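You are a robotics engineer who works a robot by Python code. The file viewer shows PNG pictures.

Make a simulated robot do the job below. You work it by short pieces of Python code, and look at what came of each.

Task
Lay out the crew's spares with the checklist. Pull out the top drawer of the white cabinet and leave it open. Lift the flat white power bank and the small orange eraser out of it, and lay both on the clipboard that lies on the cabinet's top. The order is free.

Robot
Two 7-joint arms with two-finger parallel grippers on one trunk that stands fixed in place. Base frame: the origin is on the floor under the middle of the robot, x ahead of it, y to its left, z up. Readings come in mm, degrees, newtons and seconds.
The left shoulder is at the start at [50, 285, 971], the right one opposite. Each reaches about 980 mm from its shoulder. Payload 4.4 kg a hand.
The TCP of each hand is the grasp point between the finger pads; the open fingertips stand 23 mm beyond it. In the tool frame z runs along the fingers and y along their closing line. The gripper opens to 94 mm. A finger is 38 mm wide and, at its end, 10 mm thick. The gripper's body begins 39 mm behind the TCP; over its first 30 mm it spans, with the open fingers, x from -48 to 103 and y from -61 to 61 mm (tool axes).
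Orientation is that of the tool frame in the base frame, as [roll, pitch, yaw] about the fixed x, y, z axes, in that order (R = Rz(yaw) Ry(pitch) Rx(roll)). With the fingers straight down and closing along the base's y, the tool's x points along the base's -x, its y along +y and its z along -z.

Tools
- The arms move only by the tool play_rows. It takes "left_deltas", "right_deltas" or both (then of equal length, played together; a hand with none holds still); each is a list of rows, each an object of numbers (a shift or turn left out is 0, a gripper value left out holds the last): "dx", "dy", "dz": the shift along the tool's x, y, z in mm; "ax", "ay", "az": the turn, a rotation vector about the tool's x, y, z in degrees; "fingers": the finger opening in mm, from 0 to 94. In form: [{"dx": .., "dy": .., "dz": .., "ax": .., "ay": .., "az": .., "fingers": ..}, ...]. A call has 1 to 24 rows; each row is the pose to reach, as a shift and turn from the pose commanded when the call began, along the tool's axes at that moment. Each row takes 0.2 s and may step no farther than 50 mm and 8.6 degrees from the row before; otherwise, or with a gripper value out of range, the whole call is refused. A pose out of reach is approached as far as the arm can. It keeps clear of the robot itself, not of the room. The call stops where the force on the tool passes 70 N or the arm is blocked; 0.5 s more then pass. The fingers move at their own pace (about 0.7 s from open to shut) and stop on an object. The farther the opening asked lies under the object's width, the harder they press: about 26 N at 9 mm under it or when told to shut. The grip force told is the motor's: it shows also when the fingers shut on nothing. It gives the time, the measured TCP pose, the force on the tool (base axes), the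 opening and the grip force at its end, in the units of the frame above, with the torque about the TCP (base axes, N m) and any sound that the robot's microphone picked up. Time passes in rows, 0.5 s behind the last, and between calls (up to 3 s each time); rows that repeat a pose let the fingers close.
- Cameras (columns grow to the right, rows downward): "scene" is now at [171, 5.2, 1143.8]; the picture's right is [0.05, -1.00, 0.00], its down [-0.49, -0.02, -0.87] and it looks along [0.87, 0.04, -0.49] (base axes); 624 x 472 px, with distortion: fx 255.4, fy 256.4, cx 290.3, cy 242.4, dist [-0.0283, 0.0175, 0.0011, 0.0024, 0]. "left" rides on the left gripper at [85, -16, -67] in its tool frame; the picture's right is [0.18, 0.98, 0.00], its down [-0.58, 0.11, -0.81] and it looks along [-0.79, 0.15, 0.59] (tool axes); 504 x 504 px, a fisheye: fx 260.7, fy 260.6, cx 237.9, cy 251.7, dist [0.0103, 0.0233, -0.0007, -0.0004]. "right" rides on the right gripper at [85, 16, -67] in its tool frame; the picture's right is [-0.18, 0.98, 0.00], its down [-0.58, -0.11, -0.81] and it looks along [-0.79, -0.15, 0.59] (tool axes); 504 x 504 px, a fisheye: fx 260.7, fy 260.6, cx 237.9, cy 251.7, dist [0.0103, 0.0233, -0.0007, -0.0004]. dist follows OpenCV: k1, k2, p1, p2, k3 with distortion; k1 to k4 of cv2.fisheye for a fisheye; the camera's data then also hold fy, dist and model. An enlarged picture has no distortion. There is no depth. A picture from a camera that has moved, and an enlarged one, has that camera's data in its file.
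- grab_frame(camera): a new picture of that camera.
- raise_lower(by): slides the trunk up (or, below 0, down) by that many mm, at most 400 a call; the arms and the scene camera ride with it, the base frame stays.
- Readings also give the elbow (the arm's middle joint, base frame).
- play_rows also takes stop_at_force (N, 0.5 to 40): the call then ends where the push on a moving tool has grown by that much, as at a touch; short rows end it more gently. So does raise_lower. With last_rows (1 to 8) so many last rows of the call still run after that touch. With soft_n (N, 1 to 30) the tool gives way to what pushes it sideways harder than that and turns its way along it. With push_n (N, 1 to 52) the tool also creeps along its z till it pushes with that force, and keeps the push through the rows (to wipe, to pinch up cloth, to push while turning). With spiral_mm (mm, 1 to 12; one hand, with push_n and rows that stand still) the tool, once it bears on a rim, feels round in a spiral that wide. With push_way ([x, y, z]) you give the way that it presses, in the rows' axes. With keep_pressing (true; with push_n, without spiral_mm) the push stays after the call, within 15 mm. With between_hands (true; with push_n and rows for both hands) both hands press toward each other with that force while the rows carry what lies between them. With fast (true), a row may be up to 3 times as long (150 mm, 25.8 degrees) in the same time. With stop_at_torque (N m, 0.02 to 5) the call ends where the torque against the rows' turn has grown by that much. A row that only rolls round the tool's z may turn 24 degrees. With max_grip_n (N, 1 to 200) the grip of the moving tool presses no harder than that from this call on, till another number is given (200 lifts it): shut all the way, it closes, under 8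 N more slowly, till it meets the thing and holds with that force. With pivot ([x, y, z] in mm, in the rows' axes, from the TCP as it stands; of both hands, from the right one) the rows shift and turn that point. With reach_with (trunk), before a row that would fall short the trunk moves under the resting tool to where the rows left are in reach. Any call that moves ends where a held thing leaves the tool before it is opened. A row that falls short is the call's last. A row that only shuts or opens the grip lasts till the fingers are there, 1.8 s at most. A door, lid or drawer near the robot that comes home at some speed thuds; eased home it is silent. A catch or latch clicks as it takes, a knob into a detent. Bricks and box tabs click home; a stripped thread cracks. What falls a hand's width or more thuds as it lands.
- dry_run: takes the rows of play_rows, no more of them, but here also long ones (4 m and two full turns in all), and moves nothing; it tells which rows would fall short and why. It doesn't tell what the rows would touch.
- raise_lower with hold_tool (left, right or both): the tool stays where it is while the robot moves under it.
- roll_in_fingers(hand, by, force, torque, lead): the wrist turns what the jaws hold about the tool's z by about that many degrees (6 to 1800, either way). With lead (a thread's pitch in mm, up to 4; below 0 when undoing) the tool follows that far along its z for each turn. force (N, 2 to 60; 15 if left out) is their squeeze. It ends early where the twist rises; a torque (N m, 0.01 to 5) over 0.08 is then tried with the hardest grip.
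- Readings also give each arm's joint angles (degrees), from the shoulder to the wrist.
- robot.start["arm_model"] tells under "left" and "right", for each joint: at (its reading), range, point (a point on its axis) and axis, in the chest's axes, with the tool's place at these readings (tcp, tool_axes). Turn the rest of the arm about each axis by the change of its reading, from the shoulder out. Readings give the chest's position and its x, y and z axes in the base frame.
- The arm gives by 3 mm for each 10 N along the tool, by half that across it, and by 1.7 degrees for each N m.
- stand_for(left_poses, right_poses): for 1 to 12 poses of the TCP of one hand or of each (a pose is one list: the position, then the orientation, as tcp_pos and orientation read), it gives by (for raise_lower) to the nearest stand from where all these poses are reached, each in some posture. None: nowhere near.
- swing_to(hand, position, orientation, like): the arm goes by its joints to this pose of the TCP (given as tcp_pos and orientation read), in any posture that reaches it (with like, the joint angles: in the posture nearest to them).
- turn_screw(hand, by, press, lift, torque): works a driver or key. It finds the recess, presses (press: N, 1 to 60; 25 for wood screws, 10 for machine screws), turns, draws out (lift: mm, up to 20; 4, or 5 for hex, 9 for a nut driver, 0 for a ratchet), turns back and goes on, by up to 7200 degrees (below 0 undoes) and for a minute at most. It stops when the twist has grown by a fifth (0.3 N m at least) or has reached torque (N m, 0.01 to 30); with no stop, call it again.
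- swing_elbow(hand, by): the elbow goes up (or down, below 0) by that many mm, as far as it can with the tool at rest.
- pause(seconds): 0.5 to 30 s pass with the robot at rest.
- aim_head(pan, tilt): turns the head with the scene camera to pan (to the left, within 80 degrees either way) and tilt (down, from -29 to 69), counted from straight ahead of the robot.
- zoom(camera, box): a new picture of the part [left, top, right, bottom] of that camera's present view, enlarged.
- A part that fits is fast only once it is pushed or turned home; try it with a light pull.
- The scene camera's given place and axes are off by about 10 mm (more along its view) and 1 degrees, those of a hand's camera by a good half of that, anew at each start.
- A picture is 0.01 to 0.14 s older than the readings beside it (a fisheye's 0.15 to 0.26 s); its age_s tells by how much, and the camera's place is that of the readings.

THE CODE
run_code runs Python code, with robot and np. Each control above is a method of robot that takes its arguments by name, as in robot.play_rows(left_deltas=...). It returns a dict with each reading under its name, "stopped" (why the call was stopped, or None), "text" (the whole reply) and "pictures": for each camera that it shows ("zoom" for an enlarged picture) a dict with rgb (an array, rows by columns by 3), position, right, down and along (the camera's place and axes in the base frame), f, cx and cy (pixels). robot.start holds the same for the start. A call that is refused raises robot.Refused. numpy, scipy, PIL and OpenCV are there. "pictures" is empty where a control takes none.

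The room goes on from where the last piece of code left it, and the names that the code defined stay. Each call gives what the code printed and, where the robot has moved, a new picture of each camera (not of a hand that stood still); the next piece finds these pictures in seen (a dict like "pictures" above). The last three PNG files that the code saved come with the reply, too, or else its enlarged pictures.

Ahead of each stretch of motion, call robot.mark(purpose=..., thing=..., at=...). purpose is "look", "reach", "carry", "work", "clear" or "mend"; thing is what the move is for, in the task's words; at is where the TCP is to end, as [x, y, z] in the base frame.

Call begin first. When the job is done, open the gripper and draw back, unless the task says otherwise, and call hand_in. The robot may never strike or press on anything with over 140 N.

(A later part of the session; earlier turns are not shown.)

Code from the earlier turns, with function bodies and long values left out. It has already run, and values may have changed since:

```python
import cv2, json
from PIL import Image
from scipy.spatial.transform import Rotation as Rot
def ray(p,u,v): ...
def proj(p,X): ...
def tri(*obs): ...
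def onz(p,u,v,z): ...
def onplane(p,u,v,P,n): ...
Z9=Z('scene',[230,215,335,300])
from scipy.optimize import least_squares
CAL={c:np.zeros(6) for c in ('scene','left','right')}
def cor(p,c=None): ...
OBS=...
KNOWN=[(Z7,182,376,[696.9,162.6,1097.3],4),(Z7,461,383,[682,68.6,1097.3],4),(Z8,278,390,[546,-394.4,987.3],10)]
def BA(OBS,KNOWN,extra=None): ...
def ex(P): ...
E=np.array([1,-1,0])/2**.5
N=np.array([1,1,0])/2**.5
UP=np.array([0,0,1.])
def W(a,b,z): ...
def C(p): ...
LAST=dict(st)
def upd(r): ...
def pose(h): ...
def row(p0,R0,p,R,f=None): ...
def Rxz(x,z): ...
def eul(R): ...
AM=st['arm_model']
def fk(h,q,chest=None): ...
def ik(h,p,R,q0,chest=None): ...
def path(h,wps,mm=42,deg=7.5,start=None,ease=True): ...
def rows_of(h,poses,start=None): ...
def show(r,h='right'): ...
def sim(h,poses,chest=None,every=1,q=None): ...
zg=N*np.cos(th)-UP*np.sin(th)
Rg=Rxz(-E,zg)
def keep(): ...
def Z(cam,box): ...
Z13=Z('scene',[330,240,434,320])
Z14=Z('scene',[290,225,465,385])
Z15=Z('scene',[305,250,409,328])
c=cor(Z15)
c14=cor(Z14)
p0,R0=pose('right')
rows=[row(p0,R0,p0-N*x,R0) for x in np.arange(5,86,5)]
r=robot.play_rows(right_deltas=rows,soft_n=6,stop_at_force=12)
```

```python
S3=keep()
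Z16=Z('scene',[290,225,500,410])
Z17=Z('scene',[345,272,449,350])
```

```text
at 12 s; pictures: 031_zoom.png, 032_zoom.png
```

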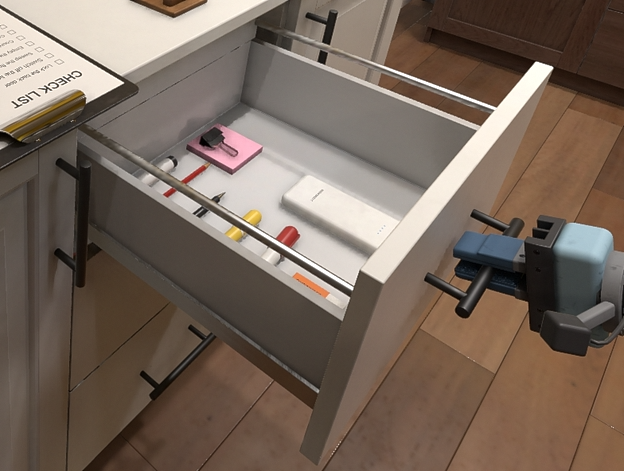

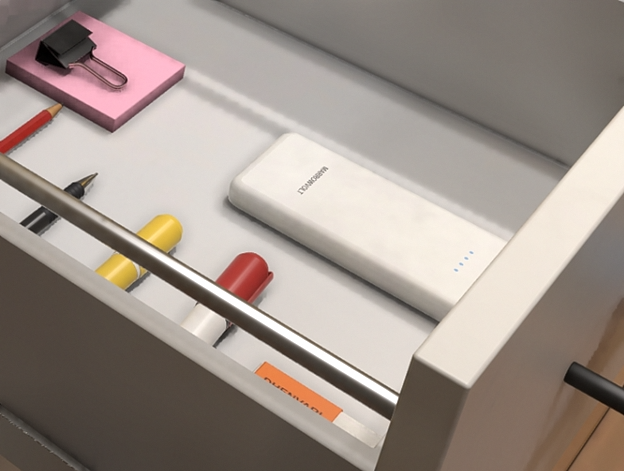

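```python
sh=W(754.342-755.119,166.736-252.932,0); sh=-N*86.0
ca=cor(Z15); ca['position']=ca['position']+sh; cb=cor(Z17)
for nm,a,b in [('pink near',(233,195),(112,131)),('pink right',(305,135),(185,66)),('pencil tip',(186,172),(63,105)),('pen tip',(213,232),(98,173)),('eraser corner',(349,396),(265,362)),('logo M',(426,226),(326,168)),('logo T',(398,248),(299,193))]:
    X,e=tri((ca,*a),(cb,*b)); print(nm,C(X),e[0])
for z in (565,575):
  print(z)
  for nm,uv,dz in [('pb BL',(226,184),15),('pb BR',(289,129),15),('pb Ledge',(455,304),15),('pb Redge',(506,245),15),('er BR',(265,362),11),('er sleeve end',(343,411),11),('er FR',(381,436),11),('red tip',(254,262),9),('red body',(197,333),9)]:
    print('  ',nm,C(onz(cb,*uv,z+dz)))
c=cor(Z16)
for nm,uv in dict(TL=(383,283),TR=(553,67),BL=(318,465)).items(): print(nm,C(onplane(c,*uv,W(0,205,0),N)))
for nm,uv in dict(railL=(352,292),sideL=(343,316),sideLbot=(318,392)).items(): print(nm,C(onplane(c,*uv,W(545,0,0),E)))
for nm,uv in dict(railR=(494,110),sideR=(480,127),backtop=(252,40),backbot=(241,102)).items(): print(nm,C(onplane(c,*uv,W(955,0,0),E)))
```

```text
pink near [785.9   467.531 563.279] 0.3543068750265729
pink right [848.81  460.663 582.328] 0.4281562115638818
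pencil tip [769.727 492.724 575.821] 0.18020948198269957
pen tip [737.003 446.421 573.551] 0.0018766062050205865
eraser corner [676.642 314.217 578.682] 0.12809791546679236
logo M [822.189 358.369 583.903] 0.13473054953940491
logo T [793.065 358.804 583.377] 0.15313997827634881
565
   pb BL [774.115 390.583 580.   ]
   pb BR [842.756 390.188 580.   ]
   pb Ledge [778.716 268.543 580.   ]
   pb Redge [839.375 268.179 580.   ]
   er BR [679.083 315.071 576.   ]
   er sleeve end [678.986 276.213 576.   ]
   er FR [678.338 257.955 576.   ]
   red tip [737.912 352.837 574.   ]
   red body [673.194 347.383 574.   ]
575
   pb BL [762.604 385.939 590.   ]
   pb BR [830.036 385.551 590.   ]
   pb Ledge [767.124 266.047 590.   ]
   pb Redge [826.715 265.69  590.   ]
   er BR [669.314 311.779 586.   ]
   er sleeve end [669.219 273.601 586.   ]
   er FR [668.582 255.663 586.   ]
   red tip [727.152 348.899 584.   ]
   red body [663.562 343.54  584.   ]
TL [533.27  205.    764.254]
TR [1000.078  205.     764.442]
BL [534.152 205.    525.902]
railL [545.    225.321 727.898]
sideL [545.   226.09 698.93]
sideLbot [545.    226.162 598.581]
railR [955.    236.811 708.567]
sideR [955.    243.626 679.966]
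backtop [955.    560.294 676.009]
backbot [955.    560.465 561.161]
at 12 s; pictures: none, as the robot has not moved
```

```python
def overlay(p,h,q,name,chest=None):
    im=np.ascontiguousarray(p['rgb'].copy()); c=cor(p)
    tcp,R,pts=fk(h,q,chest); wr,el=pts[5],pts[3]
    for A,B,ss in ((wr,el,range(0,400,40)),(wr,tcp,range(30,130,30))):
        u=(B-A)/np.linalg.norm(B-A)
        for s in ss:
            X=A+u*s; n=np.cross(u,X-c['position']); n/=np.linalg.norm(n)
            for rr,col in ((0,(255,255,255)),(30,(0,255,0)),(40,(255,255,0)),(50,(255,0,0)),(60,(255,0,255))):
                for sg in (1,-1):
                    uv=proj(c,X+n*rr*sg)[0]
                    if abs(uv).max()<3000: cv2.circle(im,(int(round(uv[0])),int(round(uv[1]))),2,col,-1)
    Image.fromarray(im).resize((im.shape[1]*3//2,im.shape[0]*3//2),Image.LANCZOS).save(name)
Za=Z('scene',[450,280,624,410]); Zb=Z('scene',[90,0,290,150])
overlay(Za,'right',LAST['right_joint angles'],'a.png'); overlay(Zb,'left',LAST['left_joint angles'],'b.png')
overlay(Z13,'right',[54.7, 34.8, -59.7, 66.8, -70.1, 25.0, -143.2],'c.png')
```

```text
at 12 s; pictures: a.png, b.png, c.png
```

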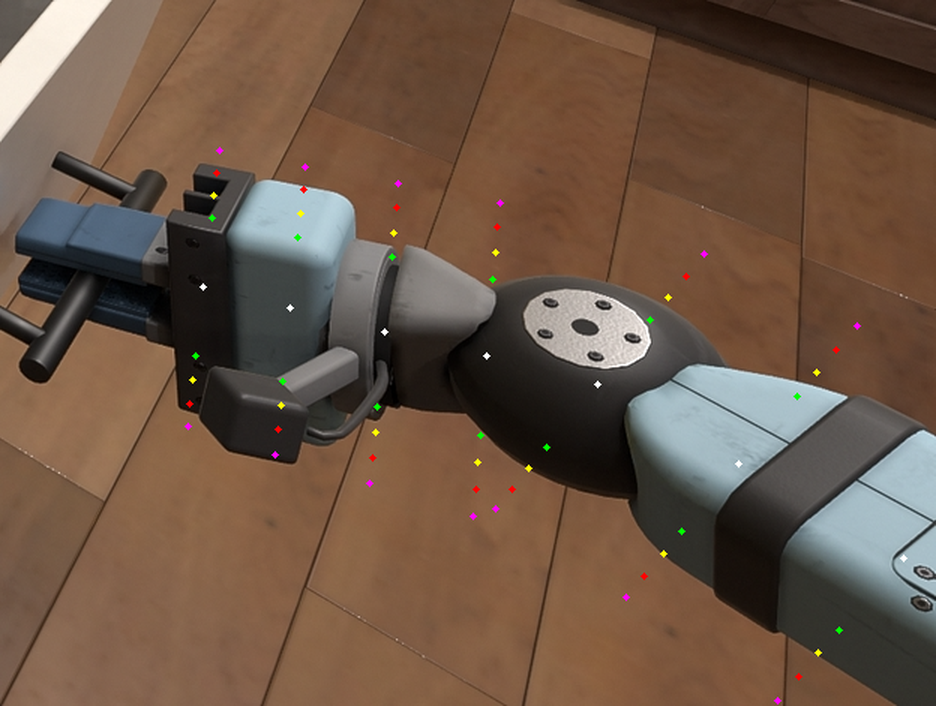

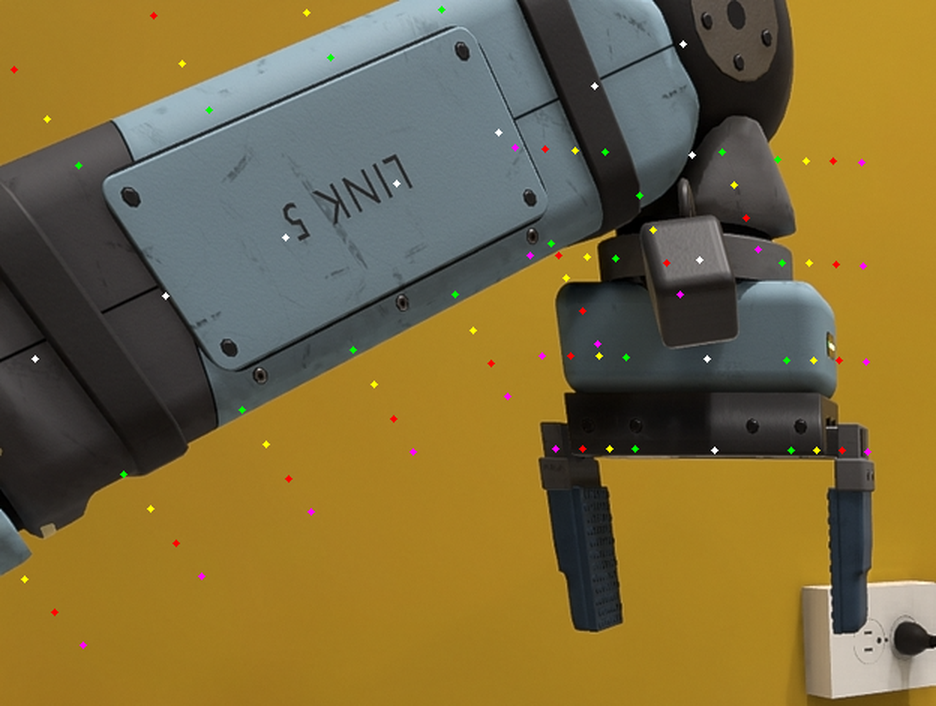

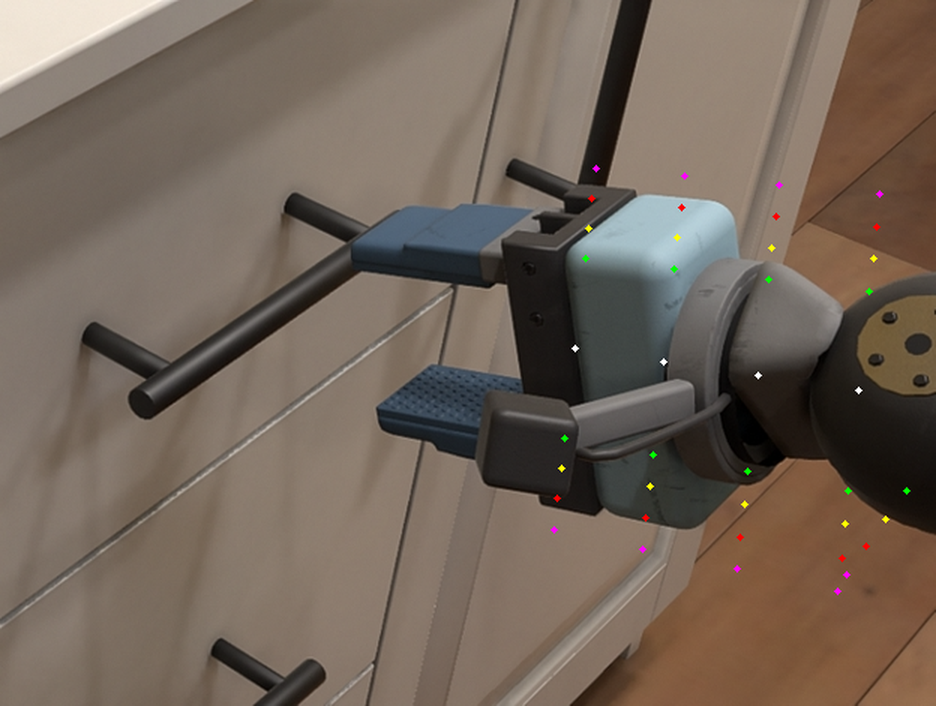

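```python
BOX={'front':([525,203,530],[1000,224,770]),'railL':([540,224,560],[565,560,730]),'railR':([945,224,560],[970,560,730]),'top':([50,494,770],[1460,920,800]),'clip':([335,462,795],[572,795,830])}
def dbox(X,b):
    X=np.atleast_2d(X); X=np.stack([X@E,X@N,X[:,2]],1)
    return np.linalg.norm(np.maximum(np.maximum(np.array(b[0])-X,X-np.array(b[1])),0),axis=1).min()
def clear(q,chest=None):
    pts=fk('right',q,chest)[2]; X=np.linspace(pts[5],pts[3],60)
    return {k:int(dbox(X,b)) for k,b in BOX.items()}
def ik_el(p,R,q0,ez,chest=None):
    rg=np.array(AM['right']['range'])
    def f(q):
        a,b,pts=fk('right',q,chest); return np.r_[a-p,np.degrees((R.inv()*b).as_rotvec())*3,(q-q0)*0.001,(pts[3][2]-ez)*0.03]
    s=least_squares(f,q0,bounds=(rg[:,0],rg[:,1])); return s.x,np.linalg.norm(s.fun[:6])
Rd=Rxz(N,-UP)
q0=np.array([96,40,-100,60,-50,80,-10.])
for nm,p in (('pb',W(805,325,593)),('er',W(665,287,593)),('pbh',W(805,325,820)),('erh',W(665,287,820))):
  for dz in (0,):
    ch=np.array([0,0,971+dz])
    for ez in (850,900,950,1000,1050,1100,1200):
        q,e=ik_el(p,Rd,q0,ez,ch); print(nm,dz,q.round(),round(e,1),C(fk('right',q,ch)[2][3]).round(),clear(q,ch))
```

```text
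pb 0 [  72.   24.  -84.   41. -100.   77.  -27.] 0.0 [608. -11. 850.] {'front': 13, 'railL': 172, 'railR': 142, 'top': 169, 'clip': 273}
pb 0 [  81.   23. -110.   41.  -78.   68.  -28.] 0.0 [615.   4. 900.] {'front': 27, 'railL': 184, 'railR': 142, 'top': 169, 'clip': 272}
pb 0 [  89.   17. -140.   41.  -49.   59.  -33.] 0.0 [603.  39. 950.] {'front': 44, 'railL': 189, 'railR': 142, 'top': 169, 'clip': 270}
pb 0 [  91.   15. -147.   41.  -41.   57.  -35.] 0.1 [597.  50. 960.] {'front': 48, 'railL': 188, 'railR': 142, 'top': 169, 'clip': 269}
pb 0 [  91.   15. -147.   41.  -41.   57.  -35.] 0.1 [597.  50. 960.] {'front': 48, 'railL': 188, 'railR': 142, 'top': 169, 'clip': 269}
pb 0 [  91.   16. -147.   41.  -41.   57.  -35.] 0.2 [597.  50. 960.] {'front': 48, 'railL': 188, 'railR': 142, 'top': 169, 'clip': 269}
pb 0 [  91.   16. -147.   42.  -41.   57.  -35.] 0.4 [597.  50. 960.] {'front': 48, 'railL': 189, 'railR': 142, 'top': 169, 'clip': 269}
er 0 [  70.   37.  -88.   79. -104.   77.   -2.] 0.0 [ 634. -101.  850.] {'front': 1, 'railL': 102, 'railR': 281, 'top': 207, 'clip': 202}
er 0 [  79.   36. -103.   79.  -95.   69.   -0.] 0.0 [643. -86. 900.] {'front': 9, 'railL': 103, 'railR': 281, 'top': 207, 'clip': 202}
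er 0 [  88.   33. -119.   79.  -85.   61.   -0.] 0.0 [644. -62. 950.] {'front': 17, 'railL': 103, 'railR': 281, 'top': 207, 'clip': 202}
er 0 [  96.   28. -134.   79.  -73.   51.   -2.] 0.0 [ 633.  -28. 1000.] {'front': 26, 'railL': 103, 'railR': 281, 'top': 207, 'clip': 202}
er 0 [ 102.   21. -147.   79.  -60.   44.   -7.] 0.0 [ 614.    8. 1038.] {'front': 34, 'railL': 103, 'railR': 281, 'top': 207, 'clip': 202}
er 0 [ 102.   21. -147.   79.  -60.   44.   -7.] 0.0 [ 614.    8. 1038.] {'front': 34, 'railL': 103, 'railR': 281, 'top': 207, 'clip': 202}
er 0 [ 102.   21. -147.   79.  -60.   44.   -7.] 0.1 [ 614.    8. 1038.] {'front': 34, 'railL': 103, 'railR': 281, 'top': 207, 'clip': 202}
pbh 0 [  70.   20.  -36.   53. -136.  111.  -31.] 0.0 [601.   7. 850.] {'front': 149, 'railL': 222, 'railR': 287, 'top': 248, 'clip': 304}
pbh 0 [  78.   27.  -59.   53. -115.  103.  -24.] 0.0 [626. -24. 900.] {'front': 178, 'railL': 265, 'railR': 288, 'top': 248, 'clip': 309}
pbh 0 [ 86.  30. -79.  53. -98.  95. -22.] 0.0 [636. -37. 950.] {'front': 200, 'railL': 293, 'railR': 288, 'top': 248, 'clip': 310}
pbh 0 [ 95.  30. -99.  53. -82.  87. -22.] 0.0 [ 636.  -38. 1000.] {'front': 216, 'railL': 313, 'railR': 288, 'top': 248, 'clip': 310}
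pbh 0 [ 103.   27. -120.   53.  -66.   79.  -24.] 0.0 [ 626.  -27. 1050.] {'front': 227, 'railL': 328, 'railR': 288, 'top': 248, 'clip': 310}
pbh 0 [ 111.   21. -143.   53.  -45.   71.  -30.] 0.0 [ 600.    2. 1100.] {'front': 233, 'railL': 338, 'railR': 288, 'top': 248, 'clip': 310}
pbh 0 [ 112.   19. -147.   53.  -41.   69.  -32.] 0.1 [ 594.    9. 1108.] {'front': 234, 'railL': 339, 'railR': 288, 'top': 248, 'clip': 310}
erh 0 [  68.   35.  -55.   87. -110.  110.   -2.] 0.0 [632. -90. 850.] {'front': 172, 'railL': 234, 'railR': 362, 'top': 275, 'clip': 249}
erh 0 [  77.   38.  -68.   87. -101.  102.    0.] 0.0 [ 647. -105.  900.] {'front': 190, 'railL': 252, 'railR': 368, 'top': 275, 'clip': 249}
erh 0 [ 86.  40. -82.  87. -93.  95.   1.] 0.0 [ 653. -112.  950.] {'front': 204, 'railL': 264, 'railR': 374, 'top': 275, 'clip': 249}
erh 0 [ 95.  40. -97.  87. -86.  87.   1.] 0.0 [ 653. -113. 1000.] {'front': 214, 'railL': 271, 'railR': 376, 'top': 275, 'clip': 249}
erh 0 [ 105.   39. -111.   87.  -78.   80.    0.] 0.0 [ 646. -107. 1050.] {'front': 219, 'railL': 271, 'railR': 376, 'top': 275, 'clip': 249}
erh 0 [ 113.   35. -124.   87.  -69.   72.   -2.] 0.0 [ 631.  -94. 1100.] {'front': 221, 'railL': 271, 'railR': 376, 'top': 275, 'clip': 249}
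erh 0 [ 125.   24. -147.   87.  -49.   58.  -11.] 0.0 [ 582.  -51. 1181.] {'front': 221, 'railL': 271, 'railR': 376, 'top': 275, 'clip': 249}
at 12 s; pictures: none, as the robot has not moved
```

```python
_m=AM['right']; _P=np.array(_m['point']); _A=np.array(_m['axis']); _A/=np.linalg.norm(_A,axis=1)[:,None]; _at=np.array(_m['at'])
_K=[np.array([[0,-a[2],a[1]],[a[2],0,-a[0]],[-a[1],a[0],0]]) for a in _A]; _K2=[k@k for k in _K]; _T=np.array(_m['tool_axes']).T; _tcp=np.array(_m['tcp']); RG=np.array(_m['range']); I3=np.eye(3)
def fkr(q,ch):
    Rm=I3; t=np.array(ch,float); pts=[];ax=[]
    for i in range(7):
        pts.append(Rm@_P[i]+t); ax.append(Rm@_A[i]); a=np.radians(q[i]-_at[i]); Ri=I3+np.sin(a)*_K[i]+(1-np.cos(a))*_K2[i]
        t=t+Rm@(_P[i]-Ri@_P[i]); Rm=Rm@Ri
    return Rm@_tcp+t,Rm@_T,np.array(pts),np.array(ax)
def ik3(p,R,q0,q3,ch):
    q=np.array(q0,float); idx=[0,1,2,3,4,5,6]
    if q3 is not None: q[2]=q3; idx=[0,1,3,4,5,6]
    Rm=R.as_matrix()
    for it in range(60):
        a,b,pts,ax=fkr(q,ch); e=np.r_[p-a,200*Rot.from_matrix(Rm@b.T).as_rotvec()]
        if np.linalg.norm(e)<.05: break
        J=np.r_[np.cross(ax,a-pts).T,200*ax.T][:,idx]
        d=np.degrees(J.T@np.linalg.solve(J@J.T+100*np.eye(6),e)); d*=min(1,15/abs(d).max()); q[idx]+=d; q=np.clip(q,RG[:,0],RG[:,1])
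    return q,np.linalg.norm(e)
def Rlean(phi,psi=0,sx=1):
    # wrist leans toward +N by phi, toward -E by psi
    z=-(UP+N*np.tan(np.radians(phi))-E*np.tan(np.radians(psi))); return Rxz(sx*N,z)
for nm,p,phis,dzs in (('pb',W(805,328,594),(-5,0,5,10,15),(-50,-25,0,30,60)),('er',W(665,287,594),(0,10,15,20,25),(0,60,120,180))):
  for phi in phis:
    pp=p+N*23*np.sin(np.radians(phi))+UP*(23*(np.cos(np.radians(phi))-1)+12*abs(np.sin(np.radians(phi))))
    for dz in dzs:
        ch=np.array([0,0,971+dz]); out=[]
        for q3 in (-110,-130,-145,145,125):
            q,e=ik3(pp,Rlean(phi),[90,15,-140,50,-45,57,-30] if q3<0 else [90,-10,140,50,45,57,-70],q3,ch)
            c=clear(q,ch); out.append((c['front'],c['railL'],int(q[3])) if e<1 else None)
        print(nm,phi,dz,out)
```

```text
pb -5 -50 [(18, 193, 49), (30, 196, 49), (38, 195, 49), (63, 151, 49), (62, 125, 49)]
pb -5 -25 [(21, 192, 47), (32, 196, 47), (40, 196, 47), (63, 154, 47), (62, 130, 47)]
pb -5 0 [(24, 192, 45), (34, 195, 45), (42, 196, 45), (63, 157, 45), (62, 134, 45)]
pb -5 30 [(27, 190, 41), (37, 194, 41), (44, 194, 41), (63, 160, 41), (61, 140, 41)]
pb -5 60 [(31, 187, 36), (39, 191, 36), (45, 192, 36), (61, 162, 36), (60, 144, 36)]
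pb 0 -50 [(23, 184, 45), (36, 188, 45), (45, 188, 45), (70, 147, 45), (67, 122, 45)]
pb 0 -25 [(26, 183, 43), (38, 188, 43), (47, 188, 43), (70, 150, 43), (68, 127, 43)]
pb 0 0 [(29, 182, 40), (41, 187, 40), (49, 188, 40), (70, 153, 40), (68, 132, 40)]
pb 0 30 [(33, 180, 36), (43, 185, 36), (51, 186, 36), (69, 156, 36), (67, 137, 36)]
pb 0 60 [(37, 176, 30), (46, 180, 30), (52, 181, 30), (67, 157, 30), (65, 142, 30)]
pb 5 -50 [(28, 174, 41), (41, 179, 41), (51, 179, 41), (75, 142, 41), (71, 120, 41)]
pb 5 -25 [(32, 174, 38), (44, 178, 38), (53, 179, 38), (75, 146, 38), (72, 125, 38)]
pb 5 0 [(35, 172, 35), (47, 177, 35), (55, 178, 35), (75, 148, 35), (71, 130, 35)]
pb 5 30 [(40, 169, 30), (50, 174, 30), (56, 175, 30), (73, 150, 30), (70, 135, 30)]
pb 5 60 [(44, 162, 23), (52, 166, 23), (56, 167, 23), (68, 149, 23), (65, 138, 23)]
pb 10 -50 [(31, 162, 36), (45, 167, 36), (54, 168, 36), (76, 136, 36), (71, 116, 36)]
pb 10 -25 [(35, 161, 33), (48, 166, 33), (56, 167, 33), (76, 139, 33), (71, 121, 33)]
pb 10 0 [(40, 158, 29), (50, 163, 29), (58, 165, 29), (74, 141, 29), (70, 126, 29)]
pb 10 30 [(45, 152, 22), (52, 156, 22), (58, 158, 22), (69, 140, 22), (66, 129, 22)]
pb 10 60 [(50, 130, 5), (50, 130, 5), (50, 130, 5), (50, 130, 5), (50, 130, 5)]
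pb 15 -50 [(33, 146, 29), (45, 151, 29), (54, 152, 29), (71, 127, 29), (65, 111, 29)]
pb 15 -25 [(38, 143, 25), (48, 148, 25), (55, 150, 25), (70, 129, 25), (65, 115, 25)]
pb 15 0 [(42, 137, 19), (50, 141, 19), (55, 143, 19), (65, 128, 19), (61, 118, 19)]
pb 15 30 [None, None, None, None, None]
pb 15 60 [None, None, None, None, None]
er 0 0 [(13, 103, 78), (25, 103, 78), (33, 103, 78), None, None]
er 0 60 [(17, 103, 73), (28, 103, 73), (36, 103, 73), None, None]
er 0 120 [(22, 103, 66), (31, 103, 66), (39, 103, 66), (57, 93, 66), None]
er 0 180 [(26, 103, 57), (34, 103, 57), (41, 103, 57), (56, 95, 57), None]
er 10 0 [(25, 103, 73), (42, 103, 73), (54, 103, 73), None, None]
er 10 60 [(31, 103, 67), (47, 103, 67), (57, 103, 67), None, None]
er 10 120 [(37, 103, 60), (51, 103, 60), (60, 103, 60), (84, 92, 60), None]
er 10 180 [(44, 102, 50), (55, 103, 50), (63, 102, 50), (82, 94, 50), None]
er 15 0 [(29, 102, 70), (48, 102, 70), (61, 102, 70), None, None]
er 15 60 [(36, 102, 64), (54, 102, 64), (66, 102, 64), None, None]
er 15 120 [(43, 102, 56), (58, 102, 56), (69, 102, 56), (95, 90, 56), None]
er 15 180 [(51, 101, 46), (63, 101, 46), (71, 101, 46), (91, 92, 46), (90, 86, 46)]
er 20 0 [(32, 101, 66), (53, 101, 66), (68, 101, 66), None, None]
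er 20 60 [(40, 101, 60), (59, 101, 60), (72, 101, 60), None, None]
er 20 120 [(48, 100, 52), (64, 101, 52), (76, 100, 52), (103, 87, 52), None]
er 20 180 [(56, 98, 41), (69, 99, 41), (77, 99, 41), (98, 89, 41), (96, 83, 41)]
er 25 0 [(34, 99, 63), (56, 100, 63), (72, 99, 63), None, None]
er 25 60 [(43, 99, 56), (63, 99, 56), (77, 99, 56), (111, 81, 56), None]
er 25 120 [(52, 97, 47), (68, 98, 47), (80, 98, 47), (108, 84, 47), None]
er 25 180 [(61, 94, 34), (73, 95, 34), (81, 95, 34), (101, 85, 34), (98, 80, 34)]
at 12 s; pictures: none, as the robot has not moved
```

```python
Z18=Z('scene',[180,200,270,268]); Z19=Z('left',[210,120,350,260]); Z20=Z('left',[100,0,260,160])
```

```text
at 12 s; pictures: 035_zoom.png, 036_zoom.png, 037_zoom.png
```

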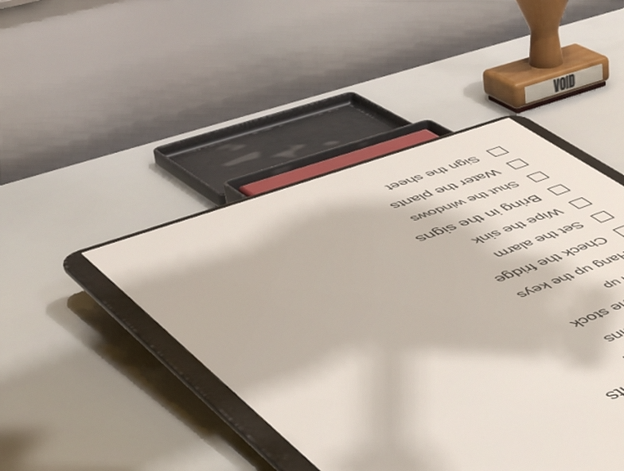

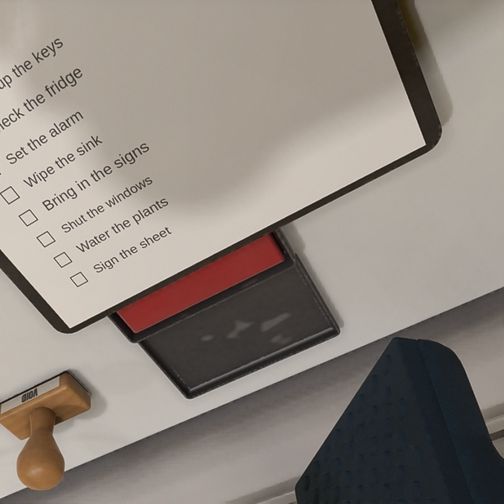

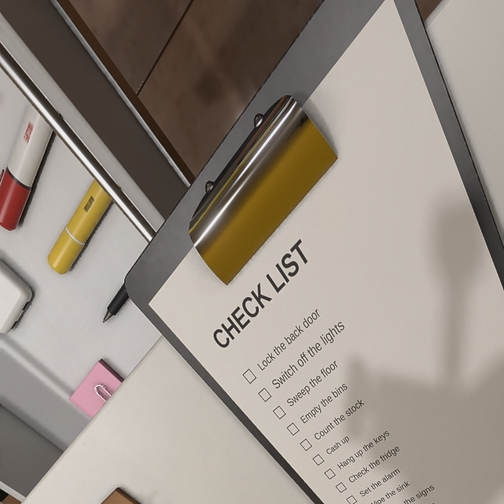

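```python
Z21=Z('left',[40,20,170,150])
c=cor(Z19)
print('pad',C(onz(c,280,228,814)),C(onz(c,109,318,814)),C(onz(c,133,341,814)))
print('clip lip',C(tri((cor(Z20),228,285),(cor(Z9),425,249))[0]),C(tri((cor(Z20),338,160),(cor(Z9),230,343))[0]))
print('pen tip',C(tri((cor(Z20),103,322),(cor(Z17),98,173))[0]),'pink near top',C(tri((cor(Z20),101,359),(cor(Z17),112,120))[0]),'yellow',C(tri((cor(Z20),60,263),(cor(Z17),166,229))[0]))
```

```text
pad [426.083 793.529 814.   ] [538.047 795.216 814.   ] [536.192 819.673 814.   ]
clip lip [507.228 506.896 801.155] [403.139 509.751 800.608]
pen tip [739.149 448.463 570.312] pink near top [776.437 465.717 576.268] yellow [722.793 397.131 574.214]
at 12 s; pictures: 038_zoom.png
```

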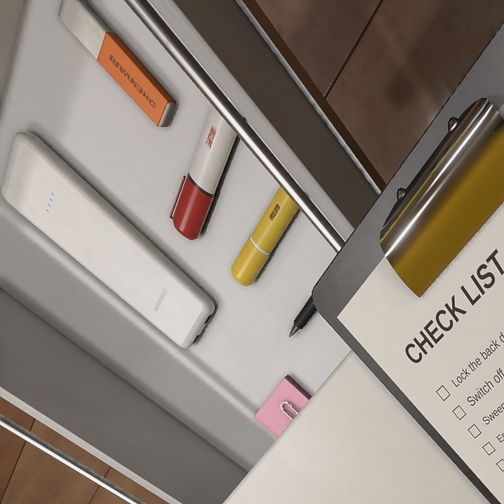

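```python
c=cor(Z21); cb=cor(Z17)
for nm,a,b in [('leds',(50,202),(464,261)),('logo',(160,301),(313,180)),('er BR',(157,126),(265,362)),('er sleeve R',(96,59),(343,411))]:
    X,e=tri((c,*a),(cb,*b)); print(nm,C(X),e[0])
for nm,uv,z in [('er BL',(169,99),577),('er sleeve L',(107,32),577),('er FR',(58,17),577),('pb FL',(17,130),580),('pb FR',(0,197),580),('pb BR',(190,350),580),('pb BL',(213,300),580)]: print(nm,C(onz(c,*uv,z)))
ch=np.array([0,0,971.]); qn=np.array(LAST['right_joint angles']); p0,R0=pose('right')
def toolpts(p,Rm,f=94):
    L=[[x,y,z] for x in (-19,19) for y in (-f/2-12,f/2+12) for z in (23,-39)]+[[x,y,z] for x in (-48,48) for y in (-61,61) for z in (-39,-100)]+[[93,y,-55] for y in (0,35)]+[[116,y,-72] for y in (0,38)]
    return p+np.array(L)@Rm.T
def swingsim(qa,qb,n=12):
    for t in np.linspace(0,1,n):
        q=qa+(qb-qa)*t; a,b,pts,_=fkr(q,ch)
        print(round(t,2),C(a).round(),'z',C(b[:,2]).round(2),'arm',min(clear(q,ch).values()),'tool',{k:int(dbox(toolpts(a,b),v)) for k,v in BOX.items()})
qa,e=ik3(p0-zg*60,R0,qn,None,ch); print(qa,e)
qb,e=ik3(W(805,340,760),Rlean(4),[105,19,-145,53,-41,69,-32],-145,ch); print(qb,e)
swingsim(qa,qb)
q=qb
for z in np.linspace(760,592,9):
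    q,e=ik3(W(805,340,z),Rlean(4),q,None,ch); print(z,q.round(),round(e,1),clear(q,ch))
```

```text
leds [809.518 278.139 580.675] 0.9588507248452514
logo [812.174 360.157 579.841] 0.2045248557872236
er BR [678.487 315.195 576.052] 0.45010297837672786
er sleeve R [678.067 276.441 576.05 ] 0.7141559332413681
er BL [652.728 316.156 577.   ]
er sleeve L [654.392 278.259 577.   ]
er FR [676.348 255.91  577.   ]
pb FL [774.99  252.401 580.   ]
pb FR [841.844 252.63  580.   ]
pb BR [835.908 394.662 580.   ]
pb BL [765.733 390.606 580.   ]
[  19.411   66.69   -33.752   95.282  -48.112   28.009 -162.238] 0.0011729560639046534
[ 104.62    16.183 -145.      46.202  -43.629   71.358  -31.458] 0.03692476189803564
0.0 [754. 110. 679.] z [ 0.    0.94 -0.34] arm 244 tool {'front': 50, 'railL': 180, 'railR': 185, 'top': 344, 'clip': 356}
0.09 [733. 147. 639.] z [-0.11  0.92 -0.37] arm 204 tool {'front': 11, 'railL': 147, 'railR': 171, 'top': 313, 'clip': 329}
0.18 [707. 187. 607.] z [-0.23  0.88 -0.41] arm 159 tool {'front': 10, 'railL': 104, 'railR': 166, 'top': 284, 'clip': 302}
0.27 [681. 225. 582.] z [-0.35  0.82 -0.45] arm 111 tool {'front': 0, 'railL': 62, 'railR': 166, 'top': 263, 'clip': 281}
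0.36 [658. 258. 565.] z [-0.45  0.73 -0.51] arm 63 tool {'front': 0, 'railL': 36, 'railR': 173, 'top': 250, 'clip': 243}
0.45 [643. 285. 554.] z [-0.52  0.63 -0.58] arm 19 tool {'front': 0, 'railL': 22, 'railR': 183, 'top': 207, 'clip': 202}
0.55 [639. 306. 552.] z [-0.55  0.51 -0.66] arm 0 tool {'front': 0, 'railL': 15, 'railR': 186, 'top': 167, 'clip': 173}
0.64 [650. 320. 559.] z [-0.53  0.38 -0.76] arm 0 tool {'front': 0, 'railL': 21, 'railR': 176, 'top': 135, 'clip': 157}
0.73 [675. 330. 580.] z [-0.46  0.25 -0.85] arm 0 tool {'front': 8, 'railL': 45, 'railR': 156, 'top': 110, 'clip': 145}
0.82 [712. 337. 617.] z [-0.35  0.13 -0.93] arm 43 tool {'front': 31, 'railL': 81, 'railR': 128, 'top': 80, 'clip': 151}
0.91 [758. 340. 677.] z [-0.19  0.02 -0.98] arm 110 tool {'front': 55, 'railL': 128, 'railR': 104, 'top': 40, 'clip': 163}
1.0 [805. 340. 760.] z [ 0.   -0.07 -1.  ] arm 187 tool {'front': 77, 'railL': 181, 'railR': 81, 'top': 40, 'clip': 186}
760.0 [ 105.   16. -145.   46.  -44.   71.  -31.] 0.0 {'front': 189, 'railL': 290, 'railR': 237, 'top': 187, 'clip': 273}
739.0 [ 103.   16. -145.   46.  -44.   70.  -32.] 0.0 {'front': 172, 'railL': 276, 'railR': 220, 'top': 174, 'clip': 267}
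718.0 [ 101.   16. -145.   45.  -44.   69.  -32.] 0.0 {'front': 155, 'railL': 261, 'railR': 204, 'top': 163, 'clip': 261}
697.0 [  99.   15. -145.   43.  -44.   68.  -32.] 0.0 {'front': 137, 'railL': 247, 'railR': 190, 'top': 154, 'clip': 258}
676.0 [  97.   15. -145.   42.  -44.   67.  -32.] 0.0 {'front': 121, 'railL': 232, 'railR': 176, 'top': 147, 'clip': 255}
655.0 [  95.   14. -145.   40.  -44.   66.  -33.] 0.0 {'front': 104, 'railL': 218, 'railR': 164, 'top': 143, 'clip': 253}
634.0 [  92.   14. -145.   38.  -44.   65.  -33.] 0.0 {'front': 87, 'railL': 203, 'railR': 154, 'top': 142, 'clip': 252}
613.0 [  90.   13. -145.   36.  -44.   65.  -34.] 0.0 {'front': 71, 'railL': 187, 'railR': 146, 'top': 142, 'clip': 252}
592.0 [  87.   12. -144.   32.  -43.   64.  -35.] 0.0 {'front': 54, 'railL': 171, 'railR': 141, 'top': 143, 'clip': 251}
at 12 s; pictures: none, as the robot has not moved
```

```python
def Rth(th,yaw=0):
    t=np.radians(th); return Rot.from_euler('z',-yaw,degrees=True)*Rxz(-E,N*np.cos(t)-UP*np.sin(t))
def sim3(poses,q=None,ch=None,pr=True):
    if q is None: q=np.array(LAST['right_joint angles'])
    if ch is None: ch=np.array(LAST['chest position'])
    for i,(p,R,f) in enumerate(poses):
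        q,e=ik3(p,R,q,None,ch)
        if pr: print(i,C(p).round(),f and round(f),q.round(),round(e,1),'arm',min(clear(q,ch).values()),'tool',[int(dbox(toolpts(p,R.as_matrix(),f or 70),v)) for k,v in BOX.items()])
    return q
LAST['right_grip_width']=40
up=path('right',[(W(754,118,676),Rg,44),(W(754,108,770),Rth(38),70),(W(760,150,880),Rth(58),90)])
LAST['right_grip_width']=11.8
qa=sim3(up)
HOV=W(806,338,800)
qb,e=ik3(HOV,Rlean(4),[105,19,-145,53,-41,69,-32],-145,ch); print(qb,e)
swingsim(qa,qb)
```

```text
0 [754. 147. 662.] 41 [  25.   62.  -38.   92.  -53.   27. -160.] 0.0 arm 208 tool [23, 150, 170, 325, 344]
1 [754. 117. 680.] 46 [  22.   67.  -36.   95.  -51.   28. -159.] 0.0 arm 237 tool [52, 174, 186, 349, 362]
2 [754. 111. 714.] 56 [  32.   73.  -46.   99.  -61.   29. -144.] 0.0 arm 235 tool [52, 178, 187, 345, 356]
3 [754. 108. 754.] 66 [  42.   75.  -51.  101.  -71.   36. -130.] 0.0 arm 239 tool [50, 189, 192, 341, 349]
4 [754. 110. 793.] 74 [  50.   75.  -52.  102.  -79.   47. -119.] 0.0 arm 250 tool [61, 200, 201, 333, 343]
5 [756. 123. 831.] 81 [  57.   72.  -52.  101.  -84.   60. -112.] 0.0 arm 261 tool [82, 213, 211, 320, 329]
6 [759. 142. 866.] 88 [  64.   67.  -53.   99.  -88.   72. -108.] 0.0 arm 276 tool [105, 226, 220, 303, 314]
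7 [760. 150. 880.] 90 [  67.   64.  -53.   97.  -89.   76. -106.] 0.0 arm 283 tool [107, 230, 223, 297, 309]
[ 107.925   16.621 -145.      47.035  -43.157   73.981  -31.63 ] 0.0014089768373192412
0.0 [760. 150. 880.] z [ 0.    0.53 -0.85] arm 283 tool {'front': 108, 'railL': 230, 'railR': 223, 'top': 296, 'clip': 307}
0.09 [748. 185. 843.] z [-0.11  0.48 -0.87] arm 234 tool {'front': 64, 'railL': 185, 'railR': 208, 'top': 250, 'clip': 269}
0.18 [736. 217. 810.] z [-0.2   0.42 -0.88] arm 191 tool {'front': 26, 'railL': 147, 'railR': 186, 'top': 212, 'clip': 238}
0.27 [724. 244. 781.] z [-0.27  0.35 -0.9 ] arm 156 tool {'front': 0, 'railL': 117, 'railR': 166, 'top': 184, 'clip': 207}
0.36 [714. 266. 756.] z [-0.32  0.28 -0.91] arm 132 tool {'front': 0, 'railL': 98, 'railR': 157, 'top': 163, 'clip': 167}
0.45 [710. 284. 736.] z [-0.34  0.21 -0.92] arm 117 tool {'front': 0, 'railL': 89, 'railR': 151, 'top': 139, 'clip': 140}
0.55 [711. 298. 722.] z [-0.33  0.14 -0.93] arm 112 tool {'front': 0, 'railL': 86, 'railR': 141, 'top': 103, 'clip': 129}
0.64 [720. 308. 716.] z [-0.31  0.07 -0.95] arm 116 tool {'front': 5, 'railL': 91, 'railR': 133, 'top': 77, 'clip': 124}
0.73 [735. 316. 719.] z [-0.26  0.02 -0.97] arm 129 tool {'front': 20, 'railL': 104, 'railR': 126, 'top': 59, 'clip': 135}
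0.82 [755. 324. 733.] z [-0.19 -0.02 -0.98] arm 151 tool {'front': 36, 'railL': 125, 'railR': 113, 'top': 47, 'clip': 161}
0.91 [780. 330. 760.] z [-0.11 -0.05 -0.99] arm 182 tool {'front': 63, 'railL': 152, 'railR': 106, 'top': 45, 'clip': 171}
1.0 [806. 338. 800.] z [ 0.   -0.07 -1.  ] arm 216 tool {'front': 93, 'railL': 187, 'railR': 92, 'top': 72, 'clip': 188}
at 12 s; pictures: none, as the robot has not moved
```

```python
LAST['right_grip_width']=40
HOV=W(806,338,790); RPB=Rlean(4)
up=path('right',[(W(754,120,675),Rg,44),(W(754,116,760),Rth(42,5),66),(W(765,175,838),Rth(68,28),84),(W(790,270,838),Rth(86,66),94),(HOV,RPB,94)],deg=8)
LAST['right_grip_width']=11.8
qa=sim3(up)
rows=[dict(fingers=40.)]+rows_of('right',up)
print(len(rows),robot.dry_run(right_deltas=rows)['text'])
```

```text
0 [754. 146. 663.] 41 [  25.   62.  -38.   92.  -53.   27. -159.] 0.0 arm 208 tool [23, 150, 170, 325, 344]
1 [754. 119. 681.] 46 [  24.   67.  -38.   96.  -52.   27. -157.] 0.0 arm 233 tool [49, 171, 185, 346, 360]
2 [754. 117. 711.] 54 [  36.   73.  -50.   99.  -66.   28. -137.] 0.0 arm 227 tool [45, 168, 183, 338, 351]
3 [754. 116. 744.] 62 [  45.   74.  -55.  102.  -80.   35. -119.] 0.0 arm 227 tool [41, 173, 184, 332, 344]
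4 [754. 117. 770.] 68 [  51.   74.  -56.  104.  -89.   44. -106.] 0.0 arm 230 tool [39, 179, 185, 326, 339]
5 [756. 126. 794.] 72 [ 57.  72. -57. 104. -95.  54. -94.] 0.0 arm 232 tool [43, 181, 184, 313, 332]
6 [758. 141. 816.] 76 [  62.   68.  -57.  103. -100.   64.  -86.] 0.0 arm 234 tool [55, 185, 182, 296, 311]
7 [762. 159. 832.] 80 [  66.   63.  -58.  100. -103.   74.  -79.] 0.0 arm 235 tool [65, 190, 179, 277, 284]
8 [765. 176. 838.] 84 [  70.   59.  -60.   96. -105.   82.  -73.] 0.0 arm 232 tool [60, 192, 172, 260, 259]
9 [769. 192. 838.] 86 [  71.   55.  -61.   93. -107.   86.  -66.] 0.0 arm 228 tool [46, 185, 163, 245, 240]
10 [773. 209. 838.] 88 [  73.   51.  -62.   89. -108.   90.  -60.] 0.0 arm 224 tool [35, 180, 153, 229, 226]
11 [778. 227. 838.] 90 [  75.   48.  -63.   84. -108.   94.  -54.] 0.0 arm 219 tool [34, 178, 145, 204, 215]
12 [784. 245. 838.] 92 [  76.   44.  -64.   78. -108.   97.  -48.] 0.0 arm 214 tool [36, 180, 137, 180, 205]
13 [789. 265. 838.] 94 [  78.   39.  -64.   72. -108.  100.  -43.] 0.0 arm 209 tool [40, 182, 129, 158, 203]
14 [794. 285. 834.] 94 [  79.   35.  -65.   66. -109.  102.  -37.] 0.0 arm 201 tool [45, 185, 122, 137, 207]
15 [799. 306. 819.] 94 [  79.   31.  -65.   59. -110.  102.  -32.] 0.0 arm 186 tool [57, 184, 108, 109, 198]
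16 [804. 329. 799.] 94 [  79.   26.  -66.   51. -112.  101.  -27.] 0.0 arm 168 tool [81, 184, 93, 77, 188]
17 [806. 338. 790.] 94 [  80.   24.  -66.   47. -112.  101.  -26.] 0.0 arm 162 tool [92, 185, 87, 64, 187]
19 every row is in reach
at 12 s; pictures: scene
```

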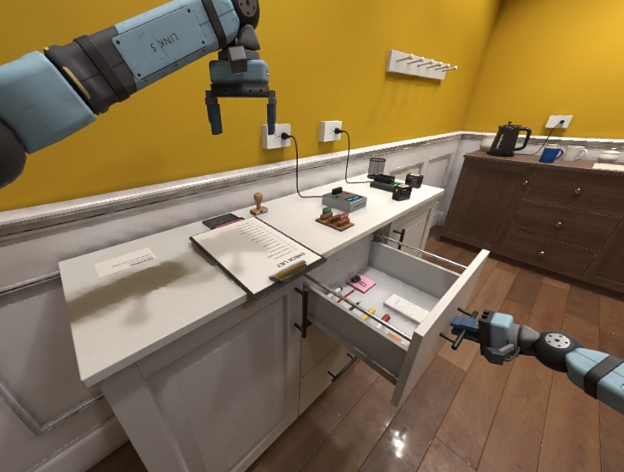

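```python
def L3(p): return [float(v) for v in p]
B=W(754,120,675)
robot.mark(purpose='clear',thing='handle of the top drawer',at=L3(B))
p0,R0=pose('right')
r=robot.play_rows(right_deltas=[dict(fingers=40.),row(p0,R0,p0+(B-p0)*.4,R0,40),row(p0,R0,B,R0,44)]); show(r)
if r['stopped'] is None:
    robot.mark(purpose='reach',thing='flat white power bank',at=L3(W(806,338,591)))
    up=path('right',[(W(754,116,760),Rth(42,5),66),(W(765,175,840),Rth(68,28),84),(W(790,270,840),Rth(86,66),94),(HOV,RPB,94)],deg=8)
    r=robot.play_rows(right_deltas=rows_of('right',up)); show(r)
```

```text
stopped None t 15.1
right tcp [617.7, -447.3, 674.4] cab [753.069 120.491 674.4  ] ori [110.1, 0.1, 135.0] F [-0.5, -0.4, 0.1] M [0.0, -0.01, -0.03] grip 44.1 0.1 q [20.7, 65.3, -34.9, 94.7, -50.1, 27.7, -161.1] elbow [130.9, -662.6, 803.7]
right joints allow a turn about the tool's z of [360.0, -20.0]
stopped None t 18.9
right tcp [810.3, -332.2, 788.0] cab [807.869 338.068 788.   ] ori [179.8, 4.3, 44.9] F [-0.7, -0.5, 0.5] M [-0.01, 0.0, 0.0] grip 91.5 0.1 q [79.1, 23.7, -65.1, 46.5, -113.4, 101.4, -26.0] elbow [436.7, -437.0, 905.8]
right joints allow a turn about the tool's z of [200.0, -140.0]
at 19 s; pictures: scene, right
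```

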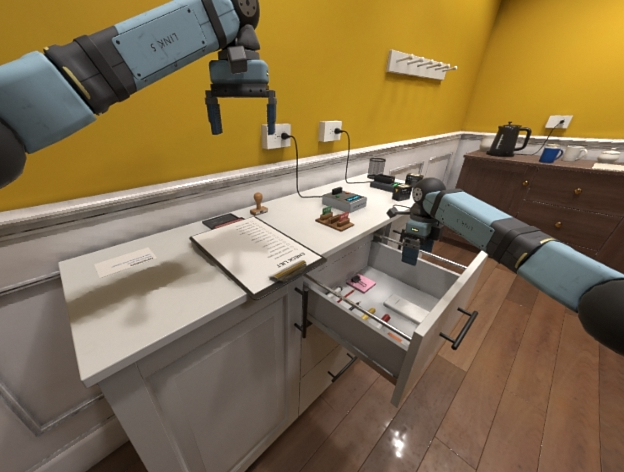

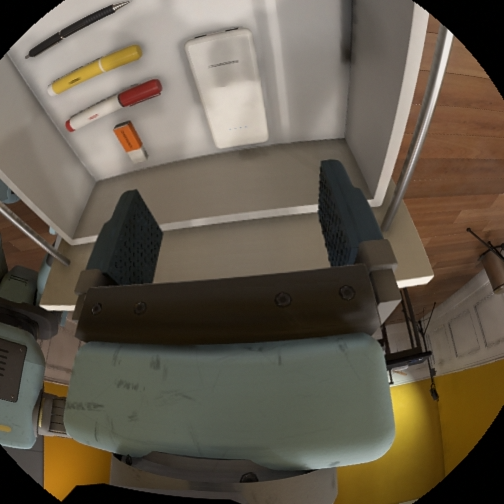

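```python
S4=keep()
Z22=Z('right',[160,15,305,160]); Z23=Z('right',[70,75,180,185]); Z24=Z('scene',[345,272,449,350])
```

```text
at 19 s; pictures: 044_zoom.png, 045_zoom.png, 046_zoom.png
```

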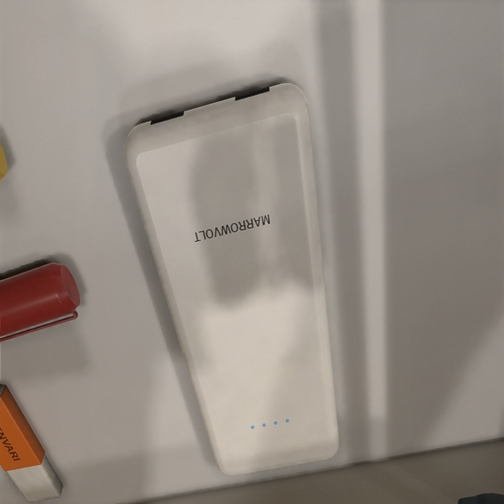

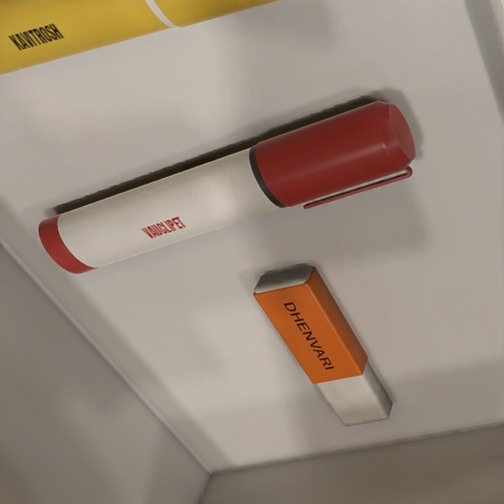

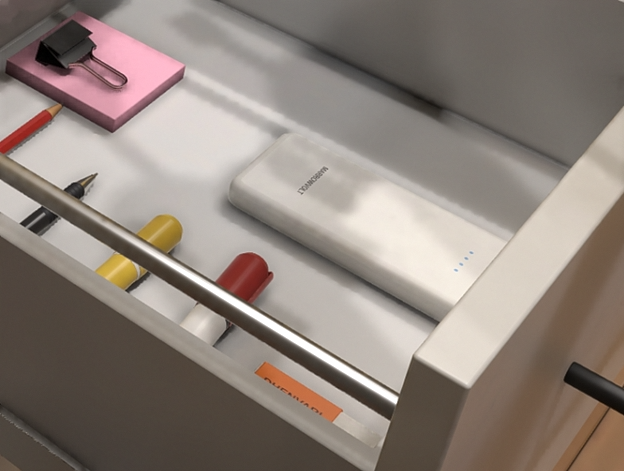

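```python
R4=S4['right']
OBS.update({
'leds':[(Z21,50,202),(Z24,464,261),(Z22,270,424)],
'logo':[(Z21,160,301),(Z24,313,180),(Z22,232,228)],
'erBR':[(Z21,157,126),(Z24,265,362),(Z23,307,283)],
'erBL':[(Z21,169,99),(Z23,254,294)],
'erSR':[(Z21,96,59),(Z24,343,411),(Z23,362,375)],
'erSL':[(Z21,107,32),(Z23,316,383)],
'pen':[(Z20,103,322),(Z24,98,173),(R4,129,2)],
'fTL':[(Z24,415,355),(R4,40,305)],
'fTR':[(Z16,535,62),(R4,433,276)],
})
def ex2(P):
    return ex(P)+[P['leds'][2]-P['logo'][2],P['erBR'][2]-P['erSR'][2],P['erBL'][2]-P['erSL'][2],P['erBL'][2]-P['erBR'][2],P['fTL'][2]-P['fTR'][2],((P['h1L'][2]+P['h1R'][2])/2-657.5)/1.5]
P,s=BA(OBS,KNOWN,ex2)
print(CAL,s.cost)
for k,v in P.items(): print(k,C(v),[np.round(proj(cor(p),v)[0]-[u,w],1).tolist() for p,u,w in OBS[k]])
c=cor(Z22); zt=P['logo'][2]
for uv,dz in [((128,150),-7),((212,450),-7),((309,110),-7),((339,440),-7),((139,153),0),((298,116),0),((280,469),-2),((210,106),-8)]: print(uv,C(onz(c,*uv,zt+dz)))
c=cor(Z23); ze=P['erBR'][2]
for uv,dz in [((345,425),0),((386,419),0),((392,405),-11),((314,265),-11),((211,473),-11),((504,428),-11),((305,208),-2),((283,207),3),((180,240),3)]: print(uv,C(onz(c,*uv,ze+dz)))
print('inner front top',C(onz(cor(R4),240,215,680)),C(onz(cor(R4),240,222,680)))
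```

```text
{'scene': array([ 1.289, -5.3  ,  0.158,  1.073,  0.477,  0.019]), 'left': array([ 8.89 , -2.818,  2.285,  0.716,  0.62 ,  0.118]), 'right': array([  2.634,   4.932, -15.159,  -0.191,  -0.229,  -0.274])} 27.955298951455173
h1L [666.773 468.74  658.391] [[0.5, 1.0], [-1.2, -0.2], [3.6, 0.7], [0.4, -0.2]]
h1R [833.829 467.751 658.003] [[0.8, 1.5], [0.4, 0.1], [0.7, -0.6]]
p1L [685.914 506.972 659.117] [[-0.4, -1.3], [-0.2, 0.4], [-0.9, -0.1]]
h2L [666.948 469.106 423.138] [[0.1, 0.2], [-0.1, 0.7], [-1.1, -0.2]]
h2R [833.436 468.235 423.079] [[0.3, 0.7], [0.5, -0.4], [0.6, 1.9]]
p2L [685.731 506.749 423.093] [[-0.6, -1.3], [0.8, -0.2], [-0.4, 0.9]]
pTL [554.273 479.209 802.781] [[0.0, 0.1], [-0.1, 0.2], [0.1, 0.1]]
pTR [343.709 478.422 804.173] [[0.0, -0.0], [0.0, -0.0]]
pBR [343.426 772.282 824.518] [[-0.2, -0.1], [-0.4, -0.1]]
pBL [554.916 777.125 822.228] [[0.5, 0.2], [4.8, -0.4], [0.1, 1.3]]
box1 [529.464 548.622 807.653] [[0.1, 0.1], [0.3, -0.1], [0.1, 0.3]]
boxN [529.206 750.073 820.787] [[0.1, 0.2], [0.2, 0.2], [0.1, 0.3]]
stamp [617.394 834.043 864.07 ] [[-0.3, 0.1], [-0.5, 0.1]]
dT [488.658 468.162 742.442] [[0.6, 0.1], [-0.5, 1.7]]
dB [489.742 468.142 572.25 ] [[-0.4, 0.5], [1.9, -0.6]]
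rearL [ 50.149 910.278 802.055] [[0.4, 0.2], [0.7, 0.4]]
n1 [240.994 759.433 802.43 ] [[-0.0, 1.6], [-0.1, 0.7]]
n2 [241.439 838.972 802.034] [[0.2, 0.0], [0.3, 0.1]]
n3 [114.763 841.347 801.864] [[-0.6, -1.3], [-0.8, -1.0]]
n4 [115.403 762.065 801.988] [[-0.1, -0.3], [-0.2, -0.2]]
sock [ 782.255  918.392 1040.262] [[0.0, -0.4], [0.0, -1.1]]
red [748.291 558.293 840.045] [[0.4, -0.3], [1.1, -0.4], [-0.2, 0.1]]
green [749.473 630.104 838.18 ] [[-0.0, -0.3], [-0.1, -0.5]]
leds [799.524 274.491 590.979] [[-0.3, 0.1], [0.0, -0.1], [-0.2, -0.1]]
logo [799.794 355.179 591.085] [[0.3, -1.5], [-0.3, -0.3], [0.4, -0.1]]
erBR [670.052 310.912 585.951] [[0.7, -0.3], [0.2, 0.2], [0.2, -0.2]]
erBL [647.575 310.483 585.147] [[-0.8, 0.8], [-0.4, 0.3]]
erSR [669.903 272.7   586.085] [[0.5, 0.1], [0.1, 0.2], [0.1, 0.3]]
erSL [648.832 272.7   585.109] [[-0.7, -0.0], [-0.2, -0.4]]
pen [728.459 441.889 581.776] [[-1.0, -0.8], [-1.3, -0.3], [0.4, 0.1]]
fTL [522.513 218.352 775.285] [[0.1, -0.1], [-0.3, 0.4]]
fTR [976.21  219.326 775.739] [[0.6, -0.4], [-0.2, -0.7]]
(128, 150) [767.19  382.112 584.085]
(212, 450) [765.058 261.891 584.085]
(309, 110) [833.241 379.798 584.085]
(339, 440) [833.747 254.482 584.085]
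(139, 153) [772.231 381.99  591.085]
(298, 116) [829.203 380.486 591.085]
(280, 469) [800.079 246.769 589.085]
(210, 106) [799.444 387.02  583.085]
(345, 425) [649.794 252.005 585.951]
(386, 419) [668.828 251.421 585.951]
(392, 405) [668.786 250.302 574.951]
(314, 265) [670.204 311.515 574.951]
(211, 473) [564.341 232.007 574.951]
(504, 428) [712.77  229.374 574.951]
(305, 208) [683.131 333.117 583.951]
(283, 207) [678.708 336.614 588.951]
(180, 240) [637.483 333.92  588.951]
inner front top [790.476 220.69  680.   ] [788.279 208.618 680.   ]
at 19 s; pictures: none, as the robot has not moved
```

```python
Z25=Z('right',[85,170,205,290]); Z26=Z('right',[290,150,410,270]); Z27=Z('scene',[365,185,475,275])
p,R=pose('right'); w=LAST['right_grip_width']/2
rr=robot.grab_frame(camera='right'); print(rr.keys()); print(rr['text'])
for cal in (np.zeros(6),CAL['right']):
    print(proj(cor(Z25,cal),[p+R.apply([x,-w,23]) for x in (19,15,-15,-19)]).round(1).tolist(),proj(cor(Z26,cal),[p+R.apply([x,w,23]) for x in (19,15,-15,-19)]).round(1).tolist())
print(proj(cor(Z27),[p+R.apply([x,y,23]) for y in (-w-10,w) for x in (19,-19)]))
print(R.inv().apply(R4['position']-p))
```

```text
dict_keys(['stopped', 'text', 'taken', 'pictures'])
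taken
[[239.2, 100.8], [255.2, 125.4], [351.9, 274.3], [362.4, 290.4]] [[179.2, 86.5], [174.5, 115.2], [146.3, 284.8], [143.4, 302.7]]
[[270.4, 90.0], [283.8, 111.9], [366.8, 248.0], [376.0, 263.1]] [[120.5, 92.2], [117.9, 117.1], [102.2, 268.4], [100.4, 284.9]]
[[213.694 402.797]
 [285.654 428.025]
 [298.028 337.953]
 [367.101 358.88 ]]
[ 82.845  15.007 -68.854]
at 19 s; pictures: 047_zoom.png, 048_zoom.png, 049_zoom.png
```

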